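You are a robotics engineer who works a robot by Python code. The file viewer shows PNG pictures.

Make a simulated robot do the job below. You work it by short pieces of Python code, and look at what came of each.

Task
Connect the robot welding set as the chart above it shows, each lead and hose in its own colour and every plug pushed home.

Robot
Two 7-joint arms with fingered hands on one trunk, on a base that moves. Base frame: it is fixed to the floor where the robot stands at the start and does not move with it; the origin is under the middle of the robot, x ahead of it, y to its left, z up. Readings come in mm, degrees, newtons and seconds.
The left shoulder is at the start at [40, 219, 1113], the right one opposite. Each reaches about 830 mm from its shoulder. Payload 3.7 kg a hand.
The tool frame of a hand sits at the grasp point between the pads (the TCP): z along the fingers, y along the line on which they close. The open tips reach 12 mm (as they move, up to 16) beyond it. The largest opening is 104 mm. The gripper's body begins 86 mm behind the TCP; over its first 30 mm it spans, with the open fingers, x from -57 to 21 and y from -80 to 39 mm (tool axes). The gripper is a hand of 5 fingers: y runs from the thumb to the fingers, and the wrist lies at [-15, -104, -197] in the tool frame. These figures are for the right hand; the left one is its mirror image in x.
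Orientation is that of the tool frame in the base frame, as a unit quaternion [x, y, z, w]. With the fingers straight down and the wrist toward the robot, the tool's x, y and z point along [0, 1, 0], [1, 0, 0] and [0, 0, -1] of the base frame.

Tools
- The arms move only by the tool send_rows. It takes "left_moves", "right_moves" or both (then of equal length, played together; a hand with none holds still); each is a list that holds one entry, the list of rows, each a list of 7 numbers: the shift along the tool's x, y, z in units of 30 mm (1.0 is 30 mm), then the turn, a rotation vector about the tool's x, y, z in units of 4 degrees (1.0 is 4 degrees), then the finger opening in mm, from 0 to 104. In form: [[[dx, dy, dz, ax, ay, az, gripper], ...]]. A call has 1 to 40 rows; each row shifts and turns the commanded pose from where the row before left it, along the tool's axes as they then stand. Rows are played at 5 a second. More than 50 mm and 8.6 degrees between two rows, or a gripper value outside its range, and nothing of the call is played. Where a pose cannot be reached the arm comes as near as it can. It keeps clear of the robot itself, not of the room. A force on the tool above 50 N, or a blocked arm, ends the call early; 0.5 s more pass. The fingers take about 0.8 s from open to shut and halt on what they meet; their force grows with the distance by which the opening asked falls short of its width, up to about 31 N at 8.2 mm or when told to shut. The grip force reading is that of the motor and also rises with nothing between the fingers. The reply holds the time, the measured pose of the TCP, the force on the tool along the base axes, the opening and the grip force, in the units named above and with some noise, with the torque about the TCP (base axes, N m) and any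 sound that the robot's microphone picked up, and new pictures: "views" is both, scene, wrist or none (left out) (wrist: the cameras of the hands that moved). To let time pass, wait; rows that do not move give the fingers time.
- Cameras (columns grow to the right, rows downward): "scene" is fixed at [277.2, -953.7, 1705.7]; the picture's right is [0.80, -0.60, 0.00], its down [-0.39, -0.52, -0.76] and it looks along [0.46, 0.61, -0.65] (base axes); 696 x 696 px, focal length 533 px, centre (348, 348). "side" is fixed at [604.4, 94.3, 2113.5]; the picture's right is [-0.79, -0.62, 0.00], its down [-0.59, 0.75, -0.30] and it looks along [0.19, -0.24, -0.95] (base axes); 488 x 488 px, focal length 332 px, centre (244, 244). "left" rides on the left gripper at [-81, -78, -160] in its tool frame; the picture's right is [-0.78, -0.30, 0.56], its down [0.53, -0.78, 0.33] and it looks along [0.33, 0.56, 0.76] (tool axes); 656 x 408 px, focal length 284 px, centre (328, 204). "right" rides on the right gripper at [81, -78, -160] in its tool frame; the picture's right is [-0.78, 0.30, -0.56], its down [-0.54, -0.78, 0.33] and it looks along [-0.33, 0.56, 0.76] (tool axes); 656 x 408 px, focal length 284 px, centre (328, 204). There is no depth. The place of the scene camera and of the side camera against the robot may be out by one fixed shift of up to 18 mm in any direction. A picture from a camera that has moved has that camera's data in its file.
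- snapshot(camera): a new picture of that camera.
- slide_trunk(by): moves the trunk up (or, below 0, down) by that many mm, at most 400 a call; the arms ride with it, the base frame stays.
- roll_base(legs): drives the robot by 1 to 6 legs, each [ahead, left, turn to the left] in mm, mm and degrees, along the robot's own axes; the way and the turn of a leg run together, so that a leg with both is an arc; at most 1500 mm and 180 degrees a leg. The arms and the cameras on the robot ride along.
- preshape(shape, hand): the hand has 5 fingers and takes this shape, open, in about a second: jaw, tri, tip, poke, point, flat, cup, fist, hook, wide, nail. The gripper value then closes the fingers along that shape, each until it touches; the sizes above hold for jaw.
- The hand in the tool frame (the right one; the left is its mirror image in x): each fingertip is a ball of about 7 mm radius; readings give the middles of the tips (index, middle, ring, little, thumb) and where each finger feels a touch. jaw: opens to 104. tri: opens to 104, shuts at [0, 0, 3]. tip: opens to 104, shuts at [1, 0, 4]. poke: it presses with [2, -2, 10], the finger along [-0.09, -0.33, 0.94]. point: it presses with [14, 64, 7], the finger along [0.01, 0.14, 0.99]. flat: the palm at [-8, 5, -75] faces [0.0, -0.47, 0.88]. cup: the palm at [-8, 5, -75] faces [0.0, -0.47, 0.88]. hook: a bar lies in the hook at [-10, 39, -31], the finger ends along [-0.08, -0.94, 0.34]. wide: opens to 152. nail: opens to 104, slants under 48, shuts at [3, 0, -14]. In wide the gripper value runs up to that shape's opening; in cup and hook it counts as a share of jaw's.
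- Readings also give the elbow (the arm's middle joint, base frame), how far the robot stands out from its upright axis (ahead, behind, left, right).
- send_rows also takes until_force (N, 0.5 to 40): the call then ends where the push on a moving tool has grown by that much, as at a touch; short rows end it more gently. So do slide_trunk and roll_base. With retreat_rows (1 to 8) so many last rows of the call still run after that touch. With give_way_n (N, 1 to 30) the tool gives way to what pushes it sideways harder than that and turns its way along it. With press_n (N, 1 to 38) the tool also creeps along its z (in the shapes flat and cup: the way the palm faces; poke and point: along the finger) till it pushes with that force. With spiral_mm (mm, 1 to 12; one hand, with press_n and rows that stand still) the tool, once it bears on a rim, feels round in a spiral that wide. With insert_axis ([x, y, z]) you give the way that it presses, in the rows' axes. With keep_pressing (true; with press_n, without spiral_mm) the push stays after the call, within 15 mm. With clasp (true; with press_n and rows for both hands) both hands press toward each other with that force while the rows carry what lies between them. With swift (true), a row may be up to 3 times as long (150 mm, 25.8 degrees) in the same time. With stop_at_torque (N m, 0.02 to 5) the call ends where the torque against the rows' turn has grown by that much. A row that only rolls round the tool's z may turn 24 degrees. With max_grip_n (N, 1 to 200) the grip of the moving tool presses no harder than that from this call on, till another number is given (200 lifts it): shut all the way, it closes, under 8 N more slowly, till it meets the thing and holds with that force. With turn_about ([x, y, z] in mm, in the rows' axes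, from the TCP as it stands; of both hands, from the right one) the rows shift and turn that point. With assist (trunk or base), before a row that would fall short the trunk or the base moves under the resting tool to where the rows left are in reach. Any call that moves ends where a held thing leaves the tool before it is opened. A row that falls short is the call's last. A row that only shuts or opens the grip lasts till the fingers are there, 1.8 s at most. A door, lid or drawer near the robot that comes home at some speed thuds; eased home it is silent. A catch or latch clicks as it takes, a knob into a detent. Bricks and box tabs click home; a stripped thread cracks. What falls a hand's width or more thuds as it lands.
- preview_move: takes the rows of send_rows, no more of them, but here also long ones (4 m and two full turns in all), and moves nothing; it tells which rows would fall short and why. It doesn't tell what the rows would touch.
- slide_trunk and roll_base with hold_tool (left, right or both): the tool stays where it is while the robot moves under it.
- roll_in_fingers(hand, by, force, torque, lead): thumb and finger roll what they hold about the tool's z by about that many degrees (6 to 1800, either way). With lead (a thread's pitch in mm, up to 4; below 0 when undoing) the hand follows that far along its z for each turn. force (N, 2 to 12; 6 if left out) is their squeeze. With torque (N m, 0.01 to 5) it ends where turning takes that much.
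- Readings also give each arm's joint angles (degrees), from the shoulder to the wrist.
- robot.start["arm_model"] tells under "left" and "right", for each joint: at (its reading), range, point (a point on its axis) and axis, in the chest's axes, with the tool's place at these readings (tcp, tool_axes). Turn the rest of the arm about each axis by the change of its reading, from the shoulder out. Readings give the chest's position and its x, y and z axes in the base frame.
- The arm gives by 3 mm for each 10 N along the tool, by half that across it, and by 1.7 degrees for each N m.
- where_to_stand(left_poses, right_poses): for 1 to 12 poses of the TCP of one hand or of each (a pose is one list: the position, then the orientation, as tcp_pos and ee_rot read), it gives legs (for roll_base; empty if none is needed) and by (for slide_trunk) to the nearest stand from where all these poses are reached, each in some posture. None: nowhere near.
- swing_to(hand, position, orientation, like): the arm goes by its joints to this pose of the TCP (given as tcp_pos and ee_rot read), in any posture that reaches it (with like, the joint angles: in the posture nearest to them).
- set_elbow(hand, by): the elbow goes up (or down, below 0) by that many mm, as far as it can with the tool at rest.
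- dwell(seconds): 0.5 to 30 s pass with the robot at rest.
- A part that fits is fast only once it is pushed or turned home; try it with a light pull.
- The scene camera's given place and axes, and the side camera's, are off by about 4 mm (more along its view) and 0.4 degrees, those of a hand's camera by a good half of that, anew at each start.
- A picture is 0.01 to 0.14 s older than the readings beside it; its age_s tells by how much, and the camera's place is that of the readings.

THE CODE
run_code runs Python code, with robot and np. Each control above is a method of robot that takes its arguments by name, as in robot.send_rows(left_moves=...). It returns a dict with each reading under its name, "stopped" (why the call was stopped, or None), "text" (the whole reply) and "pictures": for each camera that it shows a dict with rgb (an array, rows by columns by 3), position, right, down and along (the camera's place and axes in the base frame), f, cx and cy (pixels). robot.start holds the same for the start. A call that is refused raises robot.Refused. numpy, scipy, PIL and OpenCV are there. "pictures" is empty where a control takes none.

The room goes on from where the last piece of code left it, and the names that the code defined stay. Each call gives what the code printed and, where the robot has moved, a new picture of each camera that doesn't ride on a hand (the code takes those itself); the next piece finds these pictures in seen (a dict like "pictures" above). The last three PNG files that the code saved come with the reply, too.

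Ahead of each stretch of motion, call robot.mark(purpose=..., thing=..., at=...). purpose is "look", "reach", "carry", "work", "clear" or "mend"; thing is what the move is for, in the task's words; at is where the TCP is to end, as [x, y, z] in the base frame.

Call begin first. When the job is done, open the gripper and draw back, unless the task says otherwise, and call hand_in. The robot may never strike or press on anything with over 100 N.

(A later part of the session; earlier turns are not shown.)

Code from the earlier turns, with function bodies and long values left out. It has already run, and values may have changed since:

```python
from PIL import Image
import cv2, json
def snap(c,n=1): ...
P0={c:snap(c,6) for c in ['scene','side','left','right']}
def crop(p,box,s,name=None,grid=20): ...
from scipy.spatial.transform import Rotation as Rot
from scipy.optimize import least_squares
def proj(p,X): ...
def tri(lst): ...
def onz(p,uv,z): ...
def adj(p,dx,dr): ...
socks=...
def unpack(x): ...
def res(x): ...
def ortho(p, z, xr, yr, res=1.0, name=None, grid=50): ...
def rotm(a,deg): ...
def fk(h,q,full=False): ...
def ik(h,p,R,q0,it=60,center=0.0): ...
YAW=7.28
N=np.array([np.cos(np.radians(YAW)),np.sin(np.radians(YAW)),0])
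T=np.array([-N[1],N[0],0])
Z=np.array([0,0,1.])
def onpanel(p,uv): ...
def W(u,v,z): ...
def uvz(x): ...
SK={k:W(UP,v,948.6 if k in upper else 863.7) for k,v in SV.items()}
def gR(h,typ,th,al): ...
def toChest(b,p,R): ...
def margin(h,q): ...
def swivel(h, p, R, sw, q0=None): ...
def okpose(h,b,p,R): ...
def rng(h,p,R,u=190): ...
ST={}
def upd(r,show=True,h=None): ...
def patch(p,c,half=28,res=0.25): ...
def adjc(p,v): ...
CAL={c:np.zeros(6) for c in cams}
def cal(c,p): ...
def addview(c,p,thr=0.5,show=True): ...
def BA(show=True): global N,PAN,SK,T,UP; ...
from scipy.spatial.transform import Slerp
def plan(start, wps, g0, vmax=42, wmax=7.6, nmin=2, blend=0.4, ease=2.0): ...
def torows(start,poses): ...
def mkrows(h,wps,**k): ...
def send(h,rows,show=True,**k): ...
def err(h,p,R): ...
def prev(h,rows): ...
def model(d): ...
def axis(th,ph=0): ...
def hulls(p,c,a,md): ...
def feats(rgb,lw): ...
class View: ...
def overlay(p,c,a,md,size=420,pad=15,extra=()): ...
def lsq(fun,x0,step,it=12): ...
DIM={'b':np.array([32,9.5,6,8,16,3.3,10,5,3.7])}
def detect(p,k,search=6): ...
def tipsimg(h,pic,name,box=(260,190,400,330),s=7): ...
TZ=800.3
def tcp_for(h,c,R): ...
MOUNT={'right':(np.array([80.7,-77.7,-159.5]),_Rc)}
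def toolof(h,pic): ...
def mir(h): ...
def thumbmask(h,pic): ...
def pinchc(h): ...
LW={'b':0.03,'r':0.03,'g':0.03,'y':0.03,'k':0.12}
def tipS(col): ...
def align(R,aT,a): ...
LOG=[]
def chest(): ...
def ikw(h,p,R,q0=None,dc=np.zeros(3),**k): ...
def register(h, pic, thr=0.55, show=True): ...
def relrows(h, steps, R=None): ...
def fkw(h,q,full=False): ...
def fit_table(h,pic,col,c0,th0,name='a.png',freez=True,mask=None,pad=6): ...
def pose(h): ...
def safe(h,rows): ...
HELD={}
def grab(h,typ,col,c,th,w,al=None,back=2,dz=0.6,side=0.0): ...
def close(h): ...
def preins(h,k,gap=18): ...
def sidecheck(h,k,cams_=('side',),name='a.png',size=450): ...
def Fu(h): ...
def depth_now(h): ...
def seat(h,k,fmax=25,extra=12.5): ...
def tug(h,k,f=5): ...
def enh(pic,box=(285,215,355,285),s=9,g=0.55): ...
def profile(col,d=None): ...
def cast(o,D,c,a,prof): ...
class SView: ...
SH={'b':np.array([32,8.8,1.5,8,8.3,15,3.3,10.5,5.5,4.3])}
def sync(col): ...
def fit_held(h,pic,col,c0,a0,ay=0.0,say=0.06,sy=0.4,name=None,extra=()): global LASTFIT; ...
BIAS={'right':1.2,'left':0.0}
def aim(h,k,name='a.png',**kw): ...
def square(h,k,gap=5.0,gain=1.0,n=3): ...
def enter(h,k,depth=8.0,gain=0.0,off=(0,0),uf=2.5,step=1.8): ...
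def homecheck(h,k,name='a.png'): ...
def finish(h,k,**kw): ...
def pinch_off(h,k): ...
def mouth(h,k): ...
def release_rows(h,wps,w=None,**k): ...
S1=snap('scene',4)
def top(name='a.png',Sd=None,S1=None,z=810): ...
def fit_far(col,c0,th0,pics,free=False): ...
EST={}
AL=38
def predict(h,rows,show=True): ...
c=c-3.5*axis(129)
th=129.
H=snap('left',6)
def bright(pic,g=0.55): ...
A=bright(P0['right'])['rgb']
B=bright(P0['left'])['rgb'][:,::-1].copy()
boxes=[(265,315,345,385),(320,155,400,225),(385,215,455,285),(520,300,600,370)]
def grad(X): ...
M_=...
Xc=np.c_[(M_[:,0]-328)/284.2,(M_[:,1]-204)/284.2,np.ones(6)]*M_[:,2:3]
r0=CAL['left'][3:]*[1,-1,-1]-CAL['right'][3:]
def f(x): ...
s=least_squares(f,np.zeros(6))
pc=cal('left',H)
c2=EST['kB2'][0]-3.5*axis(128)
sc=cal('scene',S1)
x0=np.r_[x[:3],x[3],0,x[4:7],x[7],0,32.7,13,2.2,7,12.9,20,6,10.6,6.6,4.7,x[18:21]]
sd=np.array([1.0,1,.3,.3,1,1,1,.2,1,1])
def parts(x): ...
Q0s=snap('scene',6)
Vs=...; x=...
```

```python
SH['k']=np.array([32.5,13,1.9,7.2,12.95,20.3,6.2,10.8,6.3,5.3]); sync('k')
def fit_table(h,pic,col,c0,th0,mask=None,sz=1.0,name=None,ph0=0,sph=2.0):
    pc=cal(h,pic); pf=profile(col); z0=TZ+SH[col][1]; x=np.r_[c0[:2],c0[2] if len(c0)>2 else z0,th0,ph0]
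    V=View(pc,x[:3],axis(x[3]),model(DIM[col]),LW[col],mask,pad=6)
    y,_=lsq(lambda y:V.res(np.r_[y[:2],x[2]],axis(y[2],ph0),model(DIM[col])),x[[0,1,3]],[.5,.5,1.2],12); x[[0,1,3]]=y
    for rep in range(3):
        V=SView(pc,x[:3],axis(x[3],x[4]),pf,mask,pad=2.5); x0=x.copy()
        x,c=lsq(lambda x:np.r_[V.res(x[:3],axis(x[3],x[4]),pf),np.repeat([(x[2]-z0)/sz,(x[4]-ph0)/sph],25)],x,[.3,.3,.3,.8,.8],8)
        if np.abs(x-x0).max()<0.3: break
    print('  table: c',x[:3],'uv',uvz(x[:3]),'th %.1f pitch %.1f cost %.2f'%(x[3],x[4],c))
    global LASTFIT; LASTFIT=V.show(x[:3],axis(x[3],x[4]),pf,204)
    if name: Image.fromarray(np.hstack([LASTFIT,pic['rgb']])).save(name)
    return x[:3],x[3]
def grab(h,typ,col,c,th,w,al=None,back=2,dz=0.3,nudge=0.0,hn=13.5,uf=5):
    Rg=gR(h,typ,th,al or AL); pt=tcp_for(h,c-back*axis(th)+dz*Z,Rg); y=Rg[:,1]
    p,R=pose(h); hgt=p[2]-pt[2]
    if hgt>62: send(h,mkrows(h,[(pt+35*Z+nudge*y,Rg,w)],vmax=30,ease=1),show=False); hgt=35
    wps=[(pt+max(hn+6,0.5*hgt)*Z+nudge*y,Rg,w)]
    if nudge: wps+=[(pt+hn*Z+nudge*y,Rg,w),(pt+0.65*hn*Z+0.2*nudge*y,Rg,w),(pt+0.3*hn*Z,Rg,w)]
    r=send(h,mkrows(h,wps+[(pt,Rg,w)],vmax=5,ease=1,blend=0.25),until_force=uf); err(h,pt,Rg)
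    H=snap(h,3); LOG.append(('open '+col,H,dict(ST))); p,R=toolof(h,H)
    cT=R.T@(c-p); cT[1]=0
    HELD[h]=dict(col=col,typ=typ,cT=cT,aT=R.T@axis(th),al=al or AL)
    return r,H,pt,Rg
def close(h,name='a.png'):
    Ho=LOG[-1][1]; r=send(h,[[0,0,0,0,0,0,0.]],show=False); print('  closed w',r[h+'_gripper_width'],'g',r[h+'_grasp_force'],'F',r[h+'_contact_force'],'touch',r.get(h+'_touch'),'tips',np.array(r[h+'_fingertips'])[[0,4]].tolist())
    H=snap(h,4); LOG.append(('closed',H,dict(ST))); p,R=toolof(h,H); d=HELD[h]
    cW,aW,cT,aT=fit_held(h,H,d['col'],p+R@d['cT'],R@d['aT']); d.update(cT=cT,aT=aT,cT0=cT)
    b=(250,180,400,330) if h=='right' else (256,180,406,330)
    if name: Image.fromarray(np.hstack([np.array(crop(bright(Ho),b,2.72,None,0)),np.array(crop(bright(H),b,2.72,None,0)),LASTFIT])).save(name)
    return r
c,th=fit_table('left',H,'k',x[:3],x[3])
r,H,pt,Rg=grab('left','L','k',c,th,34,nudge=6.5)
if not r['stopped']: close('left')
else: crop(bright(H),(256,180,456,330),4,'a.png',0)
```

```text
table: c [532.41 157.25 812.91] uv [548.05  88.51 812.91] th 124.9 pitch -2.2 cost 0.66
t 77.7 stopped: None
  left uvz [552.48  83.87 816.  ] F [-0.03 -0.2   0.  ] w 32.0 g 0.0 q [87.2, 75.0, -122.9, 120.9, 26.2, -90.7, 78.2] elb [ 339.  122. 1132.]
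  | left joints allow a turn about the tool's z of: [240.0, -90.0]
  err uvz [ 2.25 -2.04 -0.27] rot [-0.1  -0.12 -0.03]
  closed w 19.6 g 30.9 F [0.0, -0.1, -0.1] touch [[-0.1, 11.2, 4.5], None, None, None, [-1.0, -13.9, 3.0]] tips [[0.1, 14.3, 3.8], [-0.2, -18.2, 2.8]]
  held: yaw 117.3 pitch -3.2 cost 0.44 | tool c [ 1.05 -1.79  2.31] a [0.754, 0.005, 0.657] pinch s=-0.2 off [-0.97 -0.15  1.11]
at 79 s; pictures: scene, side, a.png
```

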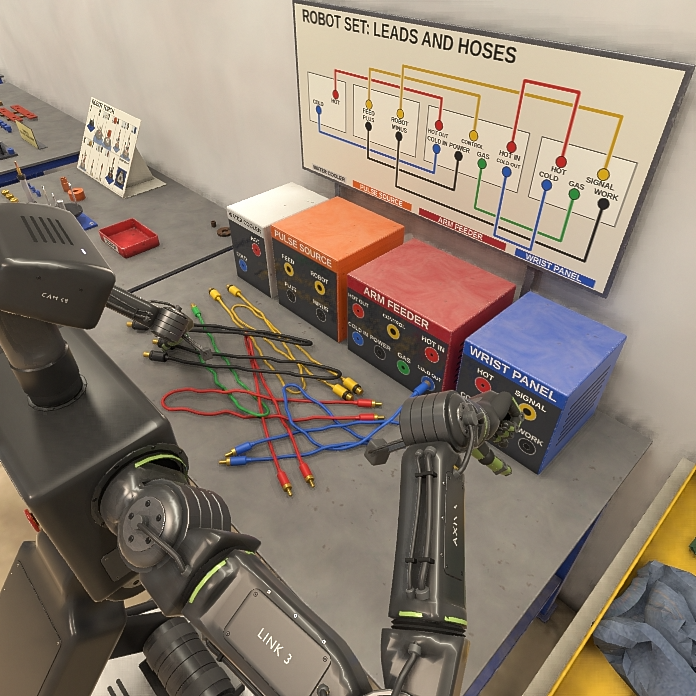

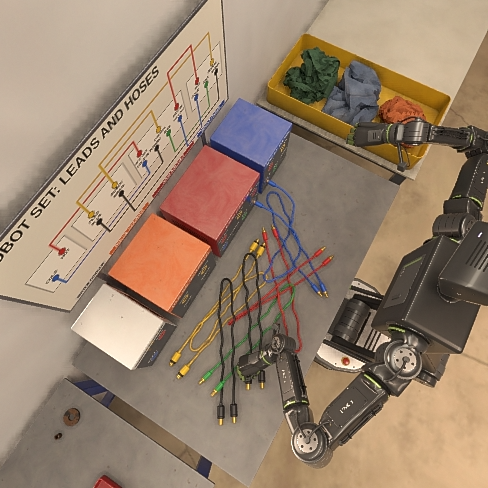

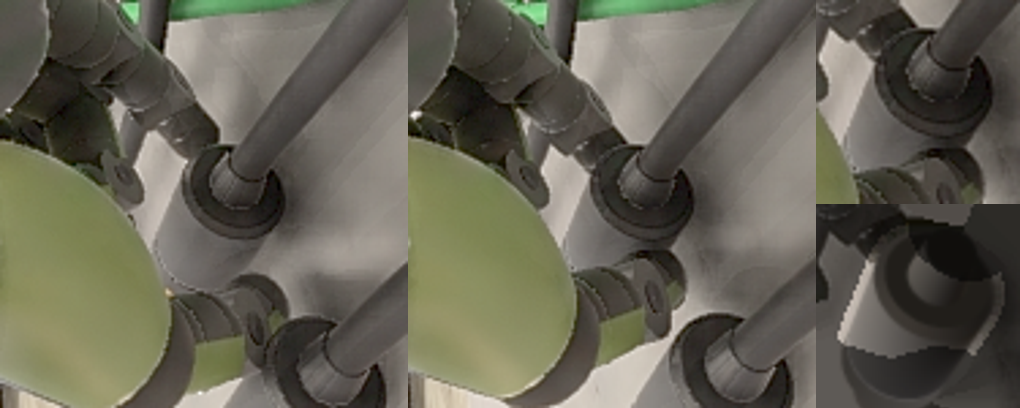

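```python
def preins(h,k,gap=16):
    d=HELD[h]; Ri=align(gR(h,d['typ'],YAW,d['al']),d['aT'],N); return SK[k]-N*(gap+tipS(d['col']))-Ri@d['cT'],Ri
def carry(h,k,via,gap=16,lift=60,go=True,**kw):
    d=HELD[h]; pi_,Ri=preins(h,k,gap); p,R=pose(h)
    wps=[(p+lift*Z,R,0)]+[(W(*w[:3]),gR(h,d['typ'],YAW+w[3],d['al']),0) for w in via]+[(pi_-30*N+3*Z,Ri,0),(pi_-12*N,Ri,0)]
    ps=plan((p,R),wps,0,**{**dict(vmax=38,wmax=7.2),**kw}); ps+=[(pi_-6*N,Ri,0),(pi_-2*N,Ri,0),(pi_,Ri,0)]; rows=torows((p,R),ps)
    predict(h,rows)
    if not safe(h,rows) or not go: return None
    robot.mark(purpose="carry",thing=NAME[d['col']]+" plug to "+LABEL[k],at=list(pi_+(gap+DIM[d['col']][4])*N))
    r=send(h,rows); err(h,pi_,Ri); return r
NAME=dict(b='blue hose',r='red hose',g='green hose',k='black lead',y='yellow lead')
LABEL=dict(cHOT='WATER COOLER HOT',cCOLD='WATER COOLER COLD',FEED='PULSE SOURCE FEED',ROBOT='PULSE SOURCE ROBOT',PLUS='PULSE SOURCE PLUS',MINUS='PULSE SOURCE MINUS',HOTOUT='ARM FEEDER HOT OUT',COLDIN='ARM FEEDER COLD IN',POWER='ARM FEEDER POWER',CONTROL='ARM FEEDER CONTROL',fGAS='ARM FEEDER GAS',HOTIN='ARM FEEDER HOT IN',COLDOUT='ARM FEEDER COLD OUT',wHOT='WRIST PANEL HOT',wCOLD='WRIST PANEL COLD',wGAS='WRIST PANEL GAS',SIGNAL='WRIST PANEL SIGNAL',WORK='WRIST PANEL WORK')
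r=carry('left','MINUS',[(650,-20,905,60)])
if r and not r['stopped']:
    e=aim('left','MINUS',say=0.06); sidecheck('left','MINUS',('side','scene'),name='b.png')
```

```text
predicted q [ 106.   45. -143.   83.   17.   18.   24.] e 0.0 elbow [ 471.   41. 1196.] lowest 1132
t 85.7 stopped: None
  left uvz [ 809.12 -150.75  861.9 ] F [-0.12  0.62 -1.6 ] w 15.8 g 30.5 q [51.1, 51.0, -53.9, 82.5, 95.4, -43.8, -92.6] elb [ 416.   60. 1027.]
  | left_touch: [[-0.2, 12.2, 4.2], -, -, -, [0.0, -11.2, 2.5]]
  | left joints allow a turn about the tool's z of: [190.0, -30.0]
  err uvz [ 0.69 -0.69 -0.18] rot [-0.08 -0.26 -0.39]
  reg ['POWER', 'CONTROL', 'fGAS', 'HOTIN', 'COLDOUT', 'wHOT'] [ 0.49  2.59 -0.24] [-0.   -0.05 -0.1 ] rms 0.09
  held: yaw -0.7 pitch 0.8 cost 0.32 | tool c [ 0.79 -1.16  2.87] a [0.759, 0.01, 0.651] pinch s=-0.5 off [-0.26  0.01  0.3 ]
  tip-socket [-15.63  -3.49   0.83] tips [[0.1, 14.3, 3.8], [0.2, -16.6, 1.9]]
at 86 s; pictures: scene, side, a.png, b.png
```

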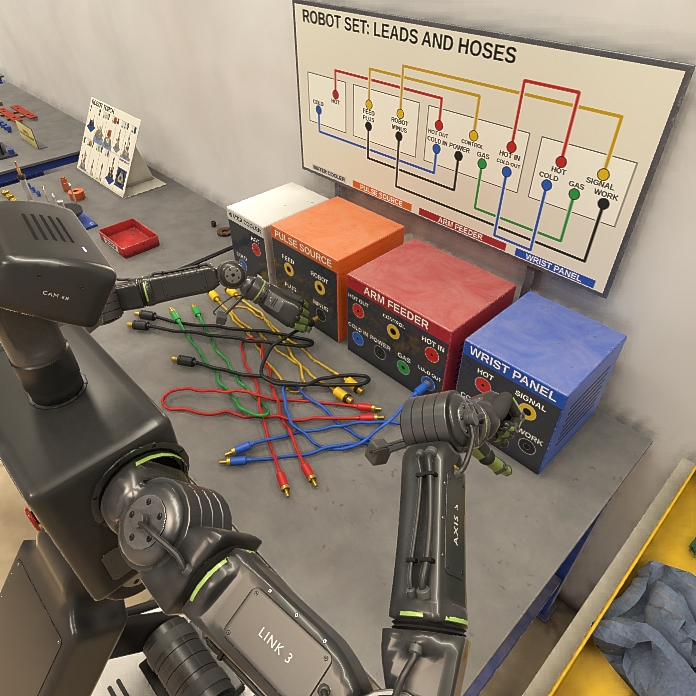

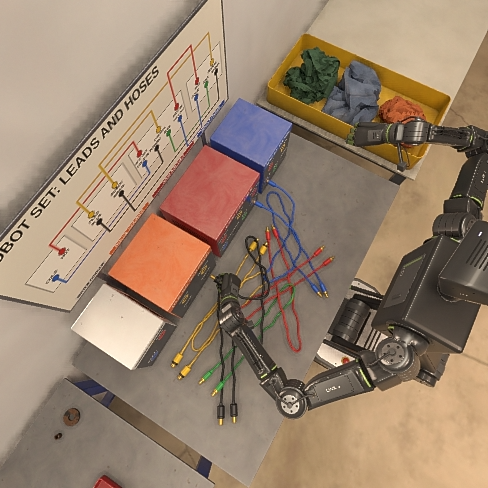

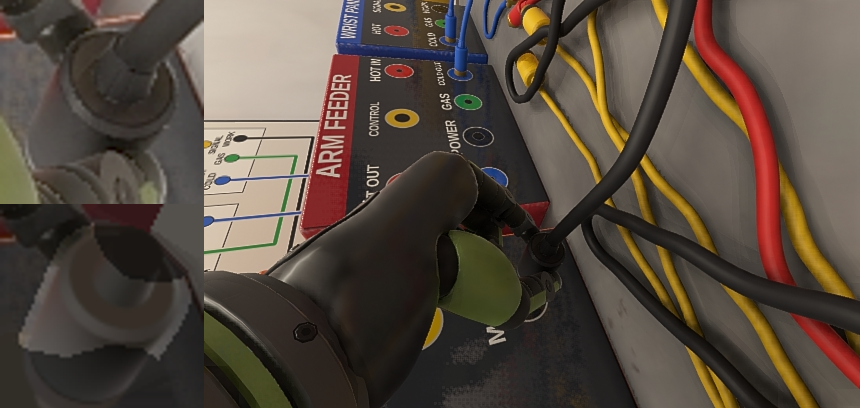

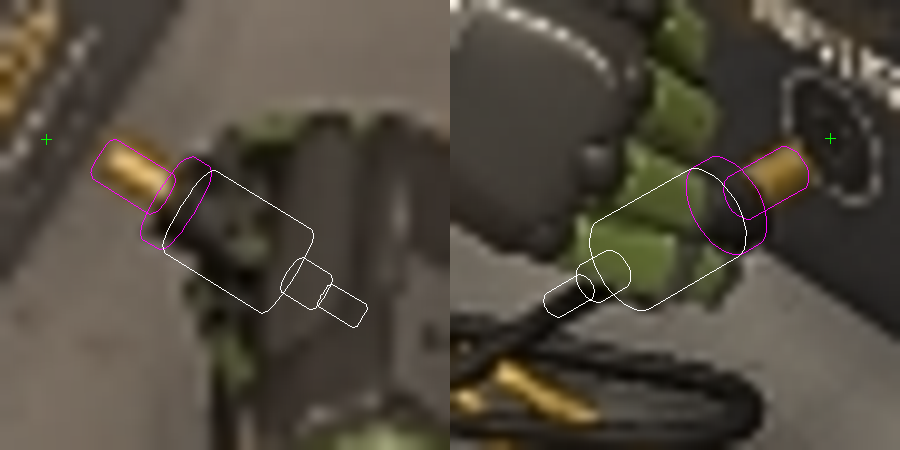

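```python
def square(h,k,gap=5.0,gain=1.0,off=(0,0)):
    d=HELD[h]; p,R=pose(h); tipT=d['cT']+tipS(d['col'])*d['aT']; S_=d['reg'](SK[k])+off[0]*T+off[1]*Z
    a=gain*N+(1-gain)*(R@d['aT']); R2=align(R,d['aT'],a/np.linalg.norm(a)); sl=Slerp([0,1],Rot.from_matrix([R,R2])); e=uvz(p+R@tipT-S_); poses=[]
    for w,l in [(0.2,0.45),(0.5,0.9),(0.8,1),(1,1)]:
        Rk=sl(l).as_matrix(); poses.append((S_+(e[0]+(-gap-e[0])*w)*N+(1-l)*(e[1]*T+e[2]*Z)-Rk@tipT,Rk,0))
    return send(h,torows((p,R),poses),show=False)
square('left','MINUS'); e=aim('left','MINUS',say=0.06); sidecheck('left','MINUS',('side','scene'),name='b.png')
```

```text
reg ['POWER', 'CONTROL', 'fGAS', 'HOTIN', 'COLDOUT', 'wHOT'] [0.55 1.56 0.78] [-0.01 -0.1  -0.07] rms 0.08
  held: yaw -0.4 pitch 1.8 cost 0.34 | tool c [ 0.91 -1.15  2.47] a [0.777, 0.019, 0.629] pinch s=-0.4 off [-0.49  0.01  0.6 ]
  tip-socket [-4.95  0.72  2.1 ] tips [[0.1, 14.3, 3.8], [0.2, -16.6, 1.9]]
at 87 s; pictures: scene, side, a.png, b.png
```

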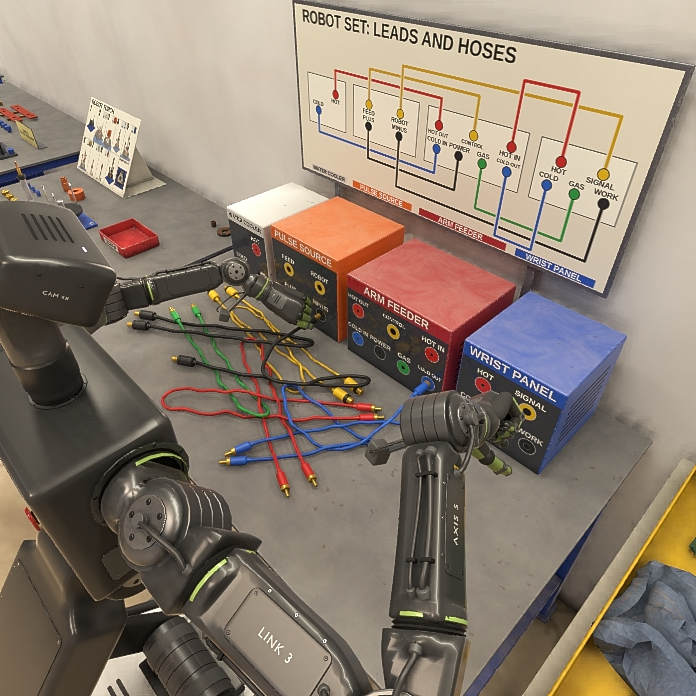

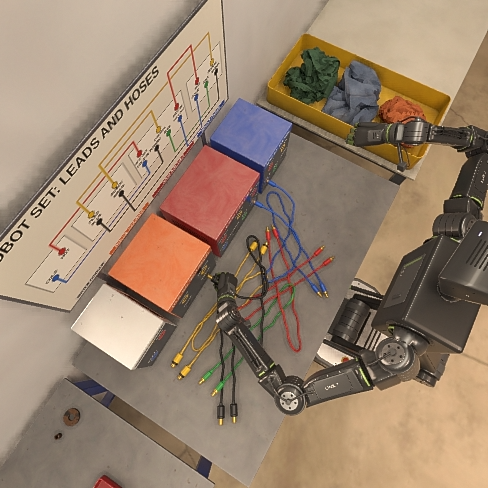

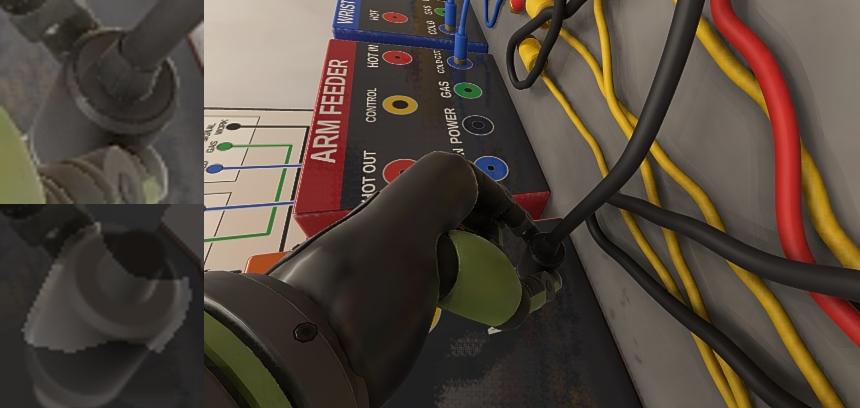

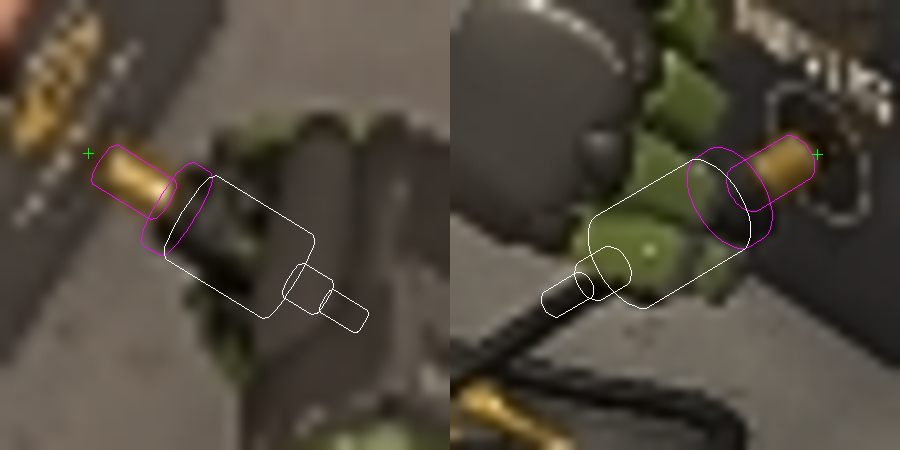

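```python
def strip(p,c,a,s0,s1,half=14,res=0.25):
    v=c-p['position']; v/=np.linalg.norm(v); m=np.cross(a,v); m/=np.linalg.norm(m)
    if m@(T+0.5*Z)<0: m=-m
    ts=np.arange(-half,half+res/2,res); ss=np.arange(s0,s1,0.5); uv=proj(p,c+ss[:,None,None]*a+ts[None,:,None]*m)
    return cv2.remap(p['rgb'].astype(np.float32),(uv[...,0]-0.5).astype(np.float32),(uv[...,1]-0.5).astype(np.float32),cv2.INTER_LINEAR).mean(0),ts,m
def centre(sig,ts,w):
    k=np.exp(-0.5*(np.arange(-4*w,4*w+.01,0.25)/w)**2); k*=1-(np.arange(-4*w,4*w+.01,0.25)/w)**2; 
    r=np.convolve(np.pad(sig,len(k)//2,mode='edge'),k,'valid'); r2=np.where(np.abs(ts)<7,r,-1e9); i=r2.argmax()
    return ts[i]+0.25*0.5*(r[i-1]-r[i+1])/(r[i-1]-2*r[i]+r[i+1]),r[i]/np.abs(k).sum()*2
def pinoff(p,tip,a,col):
    Lp,Rp=DIM[col][4],DIM[col][5]; S_,ts,m=strip(p,tip,a,-min(Lp-4,11),-2.5,half=Rp+12)
    t,q=centre((S_[:,0]-S_[:,2])/(S_.sum(1)+60)*100,ts,Rp+0.8); return t,q,m
Sd=cal('side',snap('side',8)); S1=cal('scene',snap('scene',8))
for k in ['wCOLD','COLDOUT']:
    for nm,p in (('side',Sd),('scene',S1)):
        S_,ts,m=strip(p,SK[k],N,-36,-14,half=24); print(k,nm,centre((S_[:,2]-S_[:,0])/(S_.sum(1)+60)*100,ts,9.5),uvz(m))
for k in ['FEED','ROBOT','CONTROL','SIGNAL','cHOT','HOTOUT','HOTIN','wHOT','cCOLD','COLDIN']:
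    im,_=patch(cal('side',P0['side']),SK[k],half=40); im=im.astype(float)[160-40:160+40].mean(0); sg=(im[:,0]-im[:,2])*(-1 if 'COLD' in k else 1); ts=np.arange(-40,40.1,.25); print(k,np.round(centre(sg[::-1],ts,17),1),end='; ')
d=HELD['left']; tip=SK['MINUS']+W(*d['e']); print()
for nm,p in (('side',Sd),('scene',S1)): t,q,m=pinoff(p,tip,d['aW'],'k'); print(nm,'%.2f %.1f'%(t,q),uvz(m))
```

```text
wCOLD side (np.float64(0.8092451437170257), np.float64(25.584757833551446)) [-0.    0.89 -0.45]
wCOLD scene (np.float64(-19.186578354991223), np.float64(0.3718449581623347)) [0.   0.91 0.41]
COLDOUT side (np.float64(0.06833555824592667), np.float64(25.526877395974143)) [-0.    0.92 -0.38]
COLDOUT scene (np.float64(-0.4040474353063218), np.float64(34.06526026962777)) [-0.    0.86  0.5 ]
FEED [-0.2 47.9]; ROBOT [-0.4 49.3]; CONTROL [-0.7 48.6]; SIGNAL [ 0.7 41.2]; cHOT [-0.8 52.9]; HOTOUT [-2.6 42.9]; HOTIN [-1.6 51.9]; wHOT [ 0.2 46.1]; cCOLD [-2.  30.9]; COLDIN [ 2.6 41.8]; 
side -1.22 11.9 [ 0.01  0.99 -0.12]
scene -0.84 18.5 [-0.02  0.71  0.7 ]
at 87 s; pictures: none, as the robot has not moved
```

```python
def fuse(h,k,use=('side','scene'),name='b.png'):
    d=HELD[h]; tip=SK[k]+W(*d['e']); p,R=pose(h); v=tip-(p+R@MOUNT[h][0]); m=np.cross(N,v); m=uvz(m/np.linalg.norm(m))[1:]
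    A=[m/0.7,np.array([m[1],-m[0]])/1.2]; b=[0,0]; ims=[]; ps={}
    for nm in ('side','scene'):
        q_=cal(nm,snap(nm,8)); ps[nm]=q_; t,q,m=pinoff(q_,tip,d['aW'],d['col']); good=nm in use and q>5 and abs(t)<4
        print('   %s off %.2f q %.1f %s;'%(nm,t,q,'' if good else 'unused'),end='')
        if good: s=0.7 if nm=='side' else 0.4; A.append(uvz(m)[1:]/s); b.append(t/s)
    x=np.linalg.lstsq(np.array(A),np.array(b),rcond=None)[0]; dw=x[0]*T+x[1]*Z
    tS=tipS(d['col']); d['cT']=d['cT']+R.T@dw*0.5; a=d['aW']+dw*0.5/tS; d['aW']=a/np.linalg.norm(a); d['aT']=R.T@d['aW']; d['e']=d['e']+np.r_[0,x]; print(' fused',d['e'])
    if name: Image.fromarray(np.hstack([overlay(q_,tip+dw-tS*d['aW'],d['aW'],model(DIM[d['col']]),size=300,pad=16,extra=[SK[k]]) for q_ in ps.values()])).save(name)
    return d['e']
def seat(h,k,fmax=30,extra=13,ff=0.15):
    d=HELD[h]; dep=depth_now(h); L=DIM[d['col']][4]-dep+extra+min(0,Fu(h))*0.5; n=int(np.ceil(L/2.6))
    p,R=pose(h); e=uvz(p+R@d['cT']-d['S']); lat=-np.clip(e[1],-3,3)*T-np.clip(e[2],-3,3)*Z; print('  body off axis',e)
    side=-(R[:,1]@T)*T*ff*extra; ramp=np.arange(1,n+1)**2.; ramp/=ramp.sum()
    r=send(h,relrows(h,[L/n*N+(lat*0.5 if i<2 else 0)+side*ramp[i] for i in range(n)]),until_force=float(np.clip(fmax+min(0,Fu(h)),5,40))); depth_now(h); mouth(h,k)
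    return r,('snap' in r['text'] or 'click' in r['text'])
def tug(h,k,f=5):
    robot.mark(purpose="work",thing="light pull on the plug in "+LABEL[k],at=list(pose(h)[0]-2*N))
    F=uvz(np.array(ST[h+'_contact_force'])); R=pose(h)[1]; L=(f-F[0])*0.52+0.5; side=(R[:,1]@T)*T*0.12*L
    r=send(h,relrows(h,[(-L*N+side)*w for w in (0.3,0.35,0.25,0.1)]),show=False); print('  pull F',uvz(np.array(r[h+'_contact_force'])),r['stopped'],[l for l in r['text'].split('\n') if 'heard' in l]); dep=depth_now(h); return r,dep
fuse('left','MINUS',name=None); ok=finish('left','MINUS')
```

```text
side off -1.29 q 11.8 ;   scene off -0.82 q 18.4 ; fused [-4.95 -0.15  1.8 ]
t 89.8 stopped: stopped in row 9 (left hand): the force on the tool changed by as much as was asked; the commanded pose now lies on the row's line, as far along as the tool got
  left uvz [ 830.54 -146.43  860.9 ] F [-1.36  0.38 -0.6 ] w 15.8 g 30.9 q [53.3, 47.2, -53.4, 75.4, 96.2, -46.2, -95.5] elb [ 431.   44. 1023.]
  | left_touch: [[0.4, 11.7, 3.6], -, -, -, [-2.3, -13.3, 3.3]]
  | left joints allow a turn about the tool's z of: [180.0, -30.0]
  | stopped in row 9 (left hand): the force on the tool changed by as much as was asked; the commanded pose now lies on the row's line, as far along as the tool got
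  depth/offset by hand pose [5.82 0.63 0.01]
  depth/offset by hand pose [5.82 0.63 0.01]
  body off axis [-37.91   1.44  -1.24]
t 92.5 stopped: None
  left uvz [ 847.67 -146.5   862.3 ] F [-19.71   1.21   2.6 ] w 16.5 g 31.3 q [55.9, 43.1, -53.2, 68.3, 96.7, -49.1, -98.5] elb [ 447.   24. 1023.]
  | left_touch: [[-1.2, 11.5, 2.7], -, -, -, [-2.1, -12.6, 3.1]]
  | left joints allow a turn about the tool's z of: [160.0, -40.0]
  | heard: snap
  depth/offset by hand pose [22.36 -0.2   1.07]
  F [-19.71   1.21   2.6 ] moment about mouth [0.02, 0.103, -0.163] tips [[-1.2, 13.8, 2.4], [-3.0, -16.5, 3.0]]
  pull F [-0.69  1.7   2.  ] None []
  depth/offset by hand pose [19.49 -1.31  1.16]
  held: yaw 0.7 pitch 0.8 cost 0.48 | tool c [-0.28 -2.33  1.17] a [0.767, 0.002, 0.642] pinch s=0.8 off [-0.93 -0.02  1.12]
  raw tip-socket [18.59  0.73  0.27] pin length 20.3
at 93 s; pictures: scene, side, a.png
```

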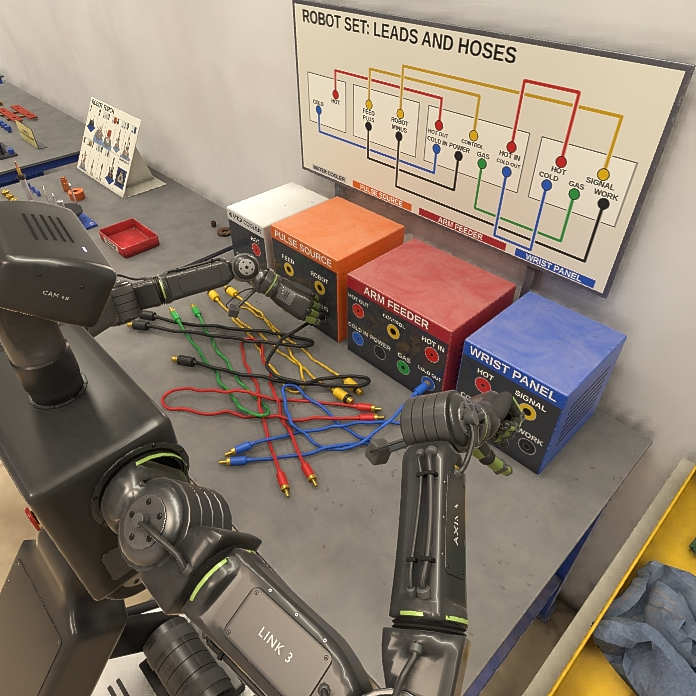

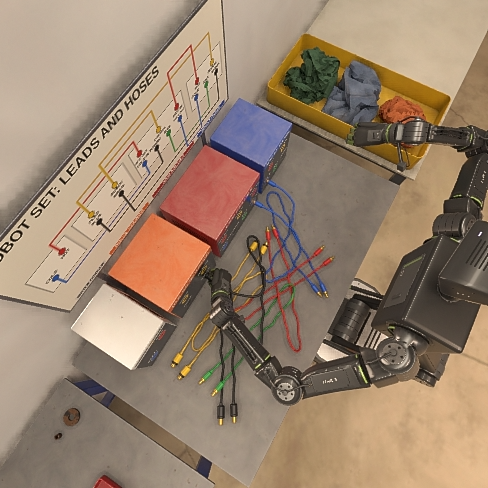

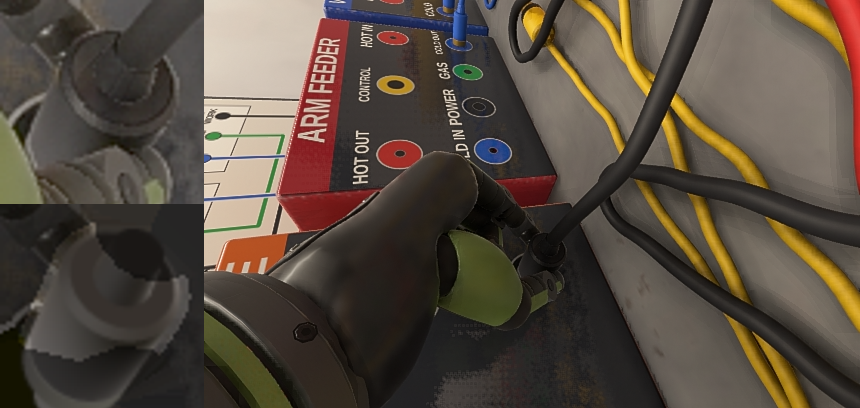

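```python
r=send('left',relrows('left',[-2*N,-1.8*N]),show=False); print('pull',uvz(np.array(r['left_contact_force'])),r['stopped']); depth_now('left')
def hover(h,typ,col,c,th,w,via=(),al=None,hgt=48,rel=True,nudge=0,go=True,**kw):
    Rg=gR(h,typ,th,al or AL); pt=tcp_for(h,c-2*axis(th),Rg)+nudge*Rg[:,1]
    wps=[(W(*v[:3]),gR(h,typ if len(v)<5 else v[4],YAW+v[3],al or AL),w) for v in via]+[(pt+(hgt+35)*Z,Rg,w),(pt+hgt*Z,Rg,w)]
    rows=release_rows(h,wps,**kw) if rel else mkrows(h,wps,**kw); predict(h,rows)
    if not safe(h,rows) or not go: return None
    if rel:
        robot.mark(purpose="clear",thing=NAME[HELD[h]['col']]+" plug",at=list(pose(h)[0]-28*N+42*Z)); send(h,rows[:1],show=False); rows=rows[1:]
    robot.mark(purpose="reach",thing=NAME[col]+" plug",at=list(pt))
    r=send(h,rows); H=snap(h,5); LOG.append(('above '+col,H,dict(ST))); return H
if Fu('left')>2:
    c,th=EST['kA2']; c=c-3.5*axis(th); th=131.
    H=hover('left','L','k',c,th,34,via=[(660,30,935,60)])
    if H: c,th=fit_table('left',H,'k',c,th,name='a.png'); top('b.png')
```

```text
pull [8.91 1.08 0.5 ] None
  depth/offset by hand pose [19.18  0.06  0.99]
  predicted q [ 34.  90. -57. 112.  30. -82.  59.] e 0.0 elbow [ 262.  143. 1142.] lowest 1022
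t 101.0 stopped: None
  left uvz [536.43 201.25 862.2 ] F [-0.01 -0.1  -0.8 ] w 34.5 g 0.1 q [29.6, 90.7, -53.7, 111.8, 30.3, -81.1, 58.7] elb [ 254.  139. 1147.]
  | left joints allow a turn about the tool's z of: [210.0, -50.0]
  table: c [509.52 272.27 813.71] uv [539.91 205.51 813.71] th 131.2 pitch -3.4 cost 0.64
at 101 s; pictures: scene, side, a.png, b.png
```

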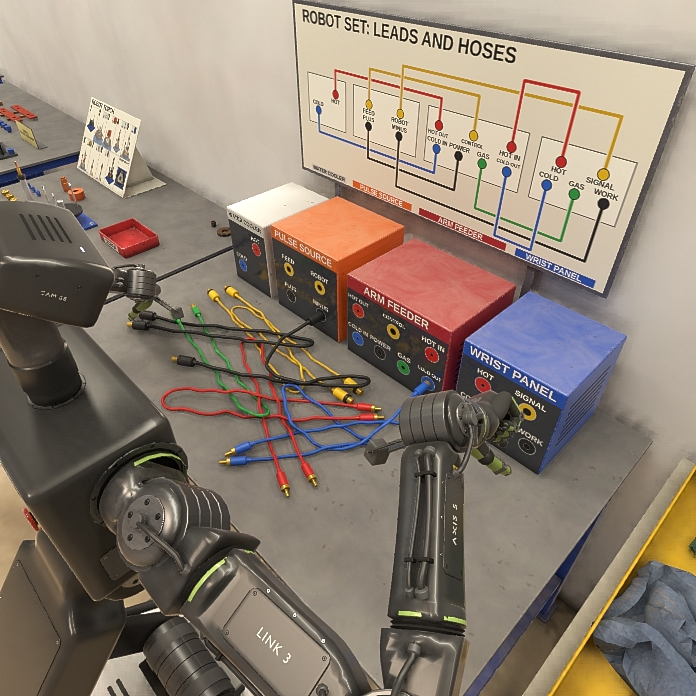

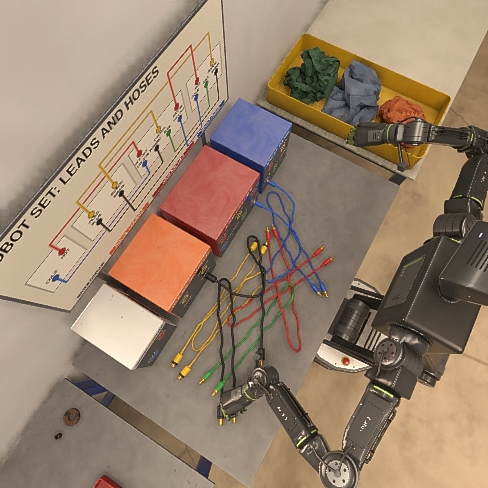

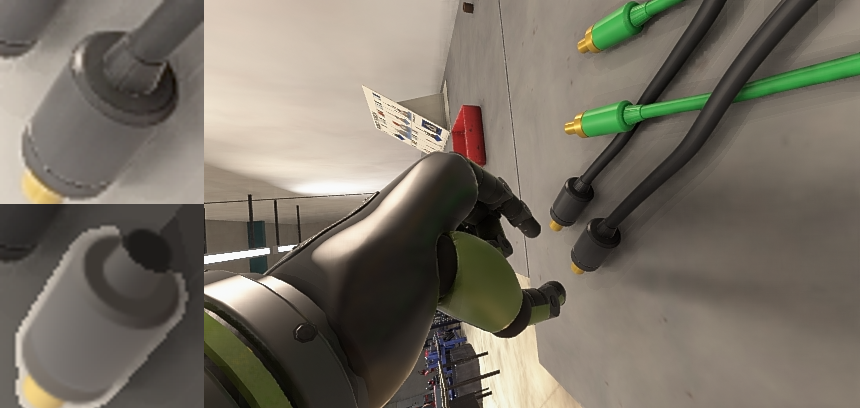

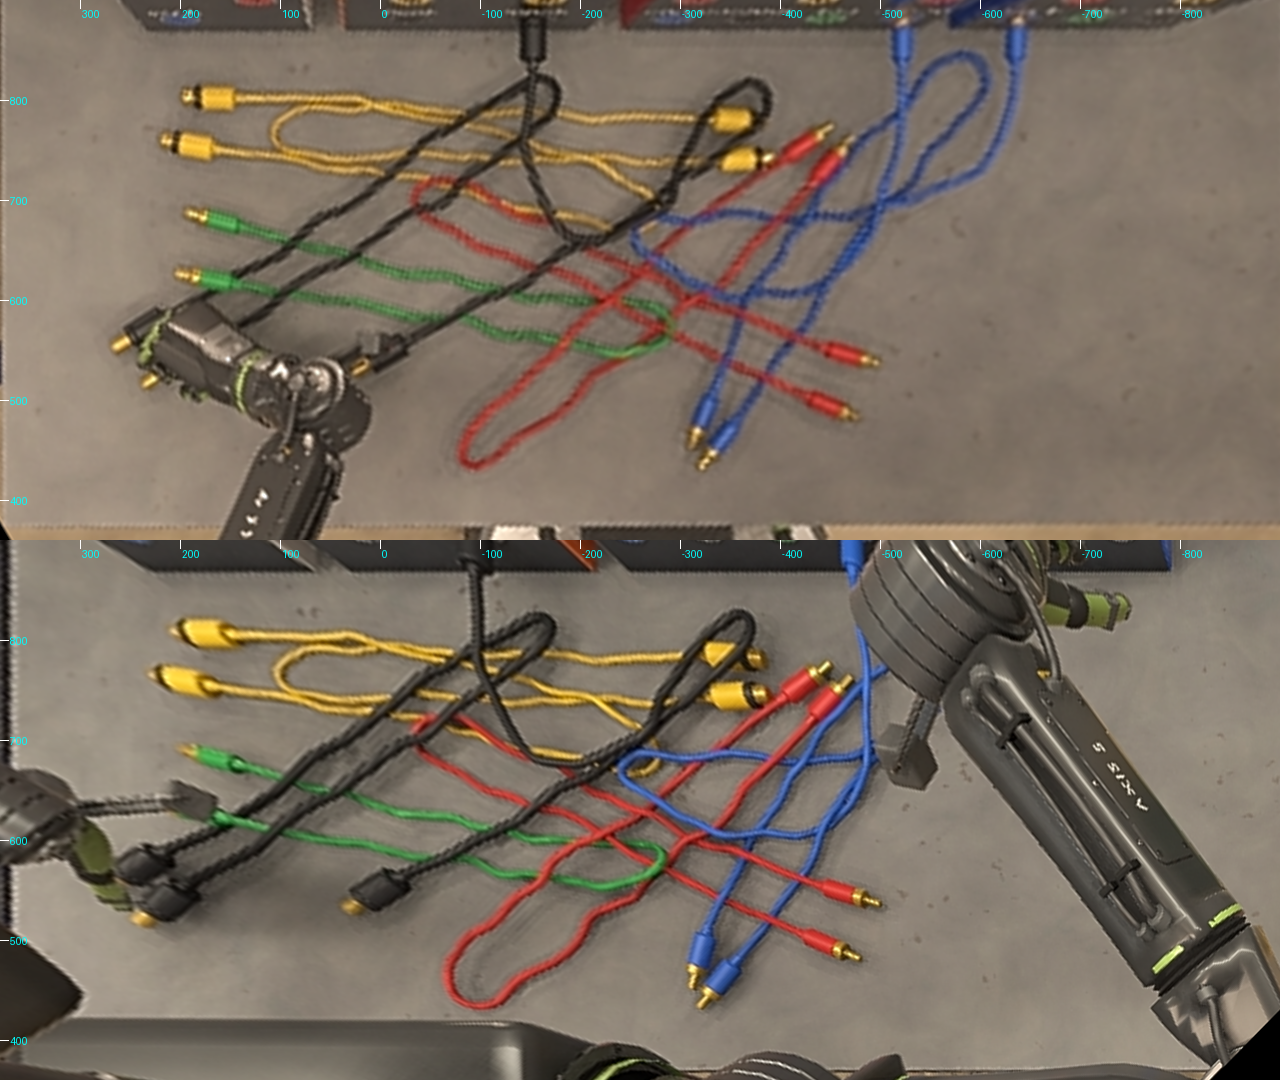

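```python
r,H,pt,Rg=grab('left','L','k',c,th,33)
if not r['stopped']:
    close('left',name='c.png')
    r=carry('left','PLUS',[(640,110,905,65)])
    if r and not r['stopped']:
        e=aim('left','PLUS',say=0.06); e=fuse('left','PLUS')
```

```text
t 103.7 stopped: None
  left uvz [542.77 200.44 817.2 ] F [-0.8 -0.7 -0.1] w 32.4 g 0.0 q [26.6, 85.4, -56.0, 107.0, 24.1, -78.5, 62.8] elb [ 272.  137. 1118.]
  | left_touch: [[-1.7, 36.1, -12.8], -, -, -, -]
  | left joints allow a turn about the tool's z of: [210.0, -60.0]
  err uvz [ 1.96 -2.17  1.06] rot [ 0.11 -0.29 -0.18]
  closed w 16.3 g 30.9 F [0.0, 0.1, 0.0] touch [[-1.6, 11.0, 4.2], None, None, None, [-0.1, -13.0, 2.9]] tips [[-1.3, 13.6, 3.9], [0.1, -18.3, 1.7]]
  held: yaw 124.0 pitch -3.7 cost 0.47 | tool c [ 1.53 -2.34  4.31] a [0.748, -0.004, 0.664] pinch s=-2.6 off [-0.19 -0.02  0.21]
  predicted q [  47.   54.  -42.   68.  108.  -56. -115.] e 0.0 elbow [ 395.   75. 1027.] lowest 1027
t 110.7 stopped: None
  left uvz [806.82 -28.27 864.3 ] F [ 0.22  1.69 -1.3 ] w 15.2 g 30.8 q [47.4, 55.6, -43.1, 68.3, 109.5, -55.6, -115.4] elb [ 393.   78. 1030.]
  | left_touch: [[-1.3, 10.6, 3.5], -, -, -, [-0.7, -13.2, 1.3]]
  | left joints allow a turn about the tool's z of: [180.0, -120.0]
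  err uvz [-0.54  2.39  2.02] rot [-0.08 -0.3  -0.05]
  reg ['HOTOUT', 'COLDIN', 'POWER', 'CONTROL', 'fGAS', 'HOTIN'] [0.54 2.77 0.75] [-0.04 -0.08 -0.11] rms 0.12
  held: yaw -0.4 pitch 0.8 cost 0.47 | tool c [ 0.21 -2.16  4.  ] a [0.754, 0.001, 0.657] pinch s=-1.5 off [-0.31 -0.24  0.36]
  tip-socket [-18.28   0.16   2.01] tips [[-1.3, 13.6, 3.9], [-1.1, -18.4, 2.9]]
   side off -2.87 q 13.1 ;   scene off -1.54 q 18.8 ; fused [-18.28  -1.65   1.45]
at 111 s; pictures: scene, side, c.png, a.png, b.png
```

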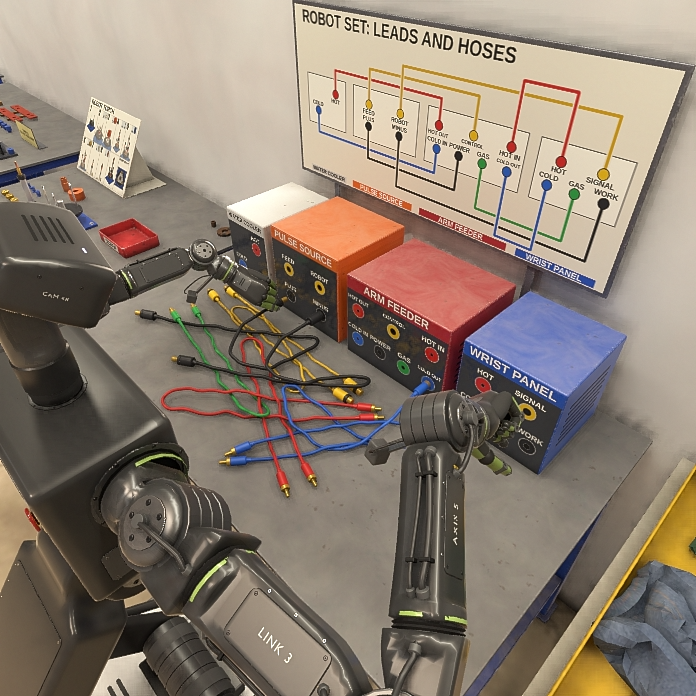

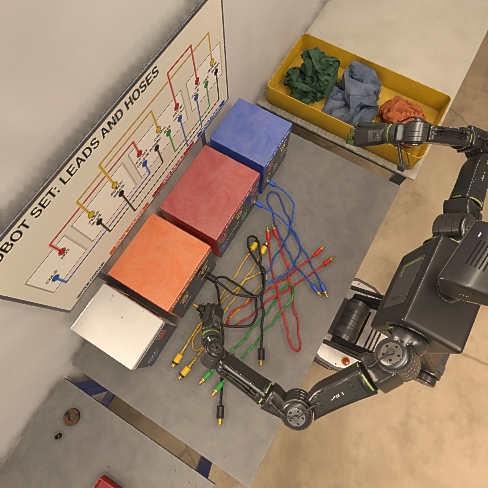

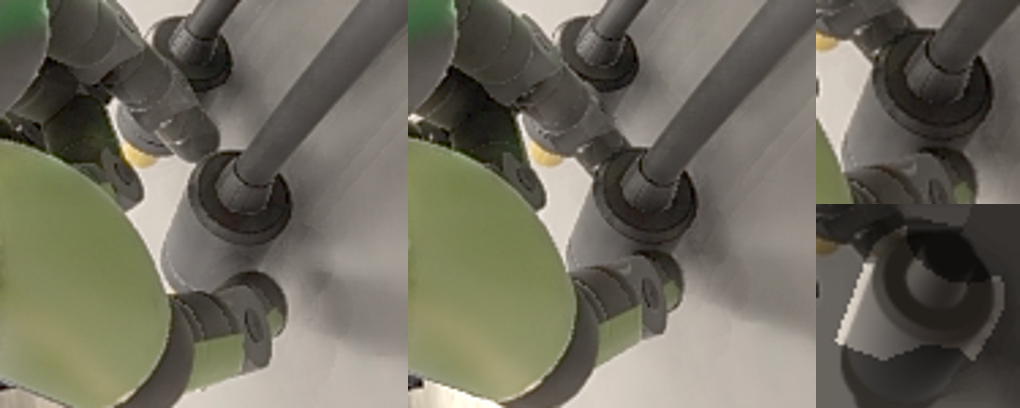

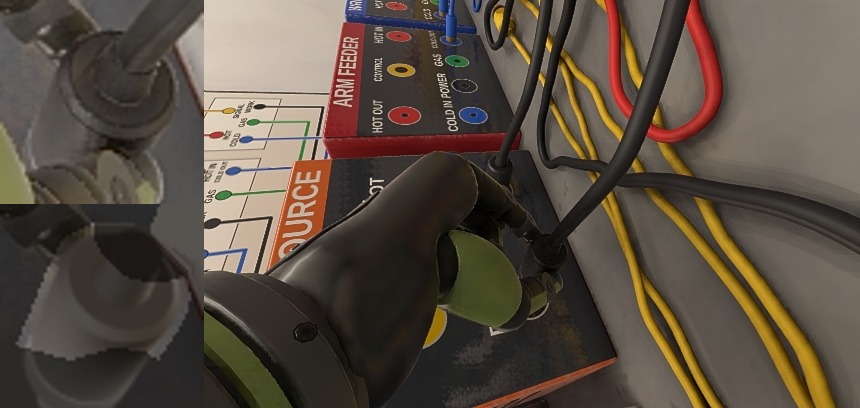

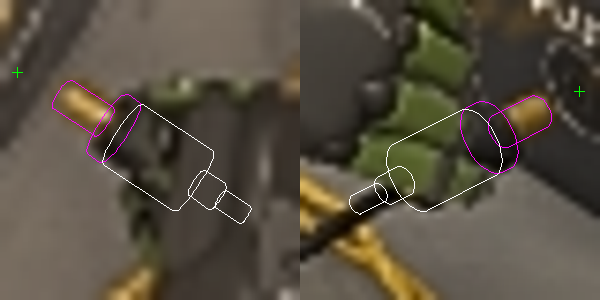

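```python
DONE=['wCOLD','COLDOUT','MINUS']
def register(h,pic,thr=0.55,show=True,sp=2.5,sr=0.3,spx=0.1):
    pc=cal(h,pic); o={}
    for k in socks:
        if k in DONE: continue
        d=detect(pc,k,search=7)
        if d and d[2]>thr: o[k]=d[3]
    if not o: print('  no sockets seen'); return lambda X:X
    A=np.array([SK[k] for k in o]); U=np.array(list(o.values())); p0,_=toolof(h,pic)
    def f(x,X): return (X-p0)@Rot.from_rotvec(np.radians(x[3:])).as_matrix().T+p0+x[:3]
    s=least_squares(lambda x:np.r_[((proj(pc,f(x,A))-U)/spx).ravel(),x[:3]/sp,x[3:]/sr],np.zeros(6),loss='soft_l1',f_scale=2)
    sd=np.sqrt(np.diag(np.linalg.inv(s.jac.T@s.jac)))
    if show: print('  reg',list(o),uvz(s.x[:3]),s.x[3:],'sd',sd[:3].round(1),'rms %.2f'%np.sqrt(np.mean((proj(pc,f(s.x,A))-U)**2)))
    g=lambda X:f(s.x,X); g.sd=sd; return g
for nm,pic,s_ in LOG:
    if nm.startswith(('pre','home')):
        h='left' if nm.split()[1] in('MINUS','PLUS') else 'right'; print(nm,end=''); register(h,pic)
```

```text
pre wCOLD  reg ['HOTOUT', 'COLDIN', 'POWER', 'CONTROL', 'fGAS', 'wHOT', 'wGAS'] [ 0.12 -0.01  0.23] [-0.06  0.05  0.06] sd [0.2 0.1 0.1] rms 0.04
pre wCOLD2  reg ['HOTOUT', 'COLDIN', 'POWER', 'CONTROL', 'fGAS', 'wHOT', 'wGAS'] [ 0.22 -0.6  -0.47] [ 0.03  0.12 -0.02] sd [0.2 0.1 0.1] rms 0.03
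pre COLDOUT  reg ['ROBOT', 'HOTOUT', 'COLDIN', 'POWER'] [-1.11  0.69  0.25] [-0.05  0.05 -0.05] sd [0.5 0.5 0.4] rms 0.06
pre COLDOUT  reg ['ROBOT', 'HOTOUT', 'COLDIN', 'POWER'] [-0.34 -0.61  0.88] [ 0.03  0.01 -0.  ] sd [0.4 0.4 0.3] rms 0.04
pre COLDOUT  reg ['ROBOT', 'HOTOUT', 'COLDIN', 'POWER'] [-1.73 -0.63 -0.01] [ 0.1   0.09 -0.08] sd [0.5 0.5 0.4] rms 0.06
pre COLDOUT  reg ['ROBOT', 'HOTOUT', 'COLDIN', 'POWER', 'CONTROL'] [-1.62 -0.75  0.43] [0.01 0.07 0.01] sd [0.3 0.3 0.1] rms 0.04
home COLDOUT  reg ['HOTOUT', 'COLDIN', 'POWER', 'CONTROL'] [-0.6  -0.8  -0.09] [ 0.03  0.11 -0.02] sd [0.4 0.3 0.2] rms 0.04
pre MINUS  reg ['POWER', 'CONTROL', 'fGAS', 'HOTIN', 'wHOT'] [ 0.06  3.43 -0.13] [ 0.02 -0.08 -0.11] sd [0.6 0.4 0.3] rms 0.03
pre MINUS  reg ['POWER', 'CONTROL', 'fGAS', 'HOTIN', 'wHOT'] [0.29 2.16 0.97] [ 0.04 -0.17 -0.07] sd [0.5 0.4 0.3] rms 0.02
home MINUS  reg ['HOTOUT', 'COLDIN', 'POWER', 'CONTROL', 'fGAS', 'HOTIN'] [-0.75  1.85  0.73] [-0.15 -0.01 -0.03] sd [0.3 0.2 0.1] rms 0.02
pre PLUS  reg ['HOTOUT', 'COLDIN', 'POWER', 'CONTROL', 'fGAS', 'HOTIN'] [-0.05  4.09  1.06] [ 0.01 -0.11 -0.12] sd [0.6 0.4 0.3] rms 0.04
at 111 s; pictures: none, as the robot has not moved
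```

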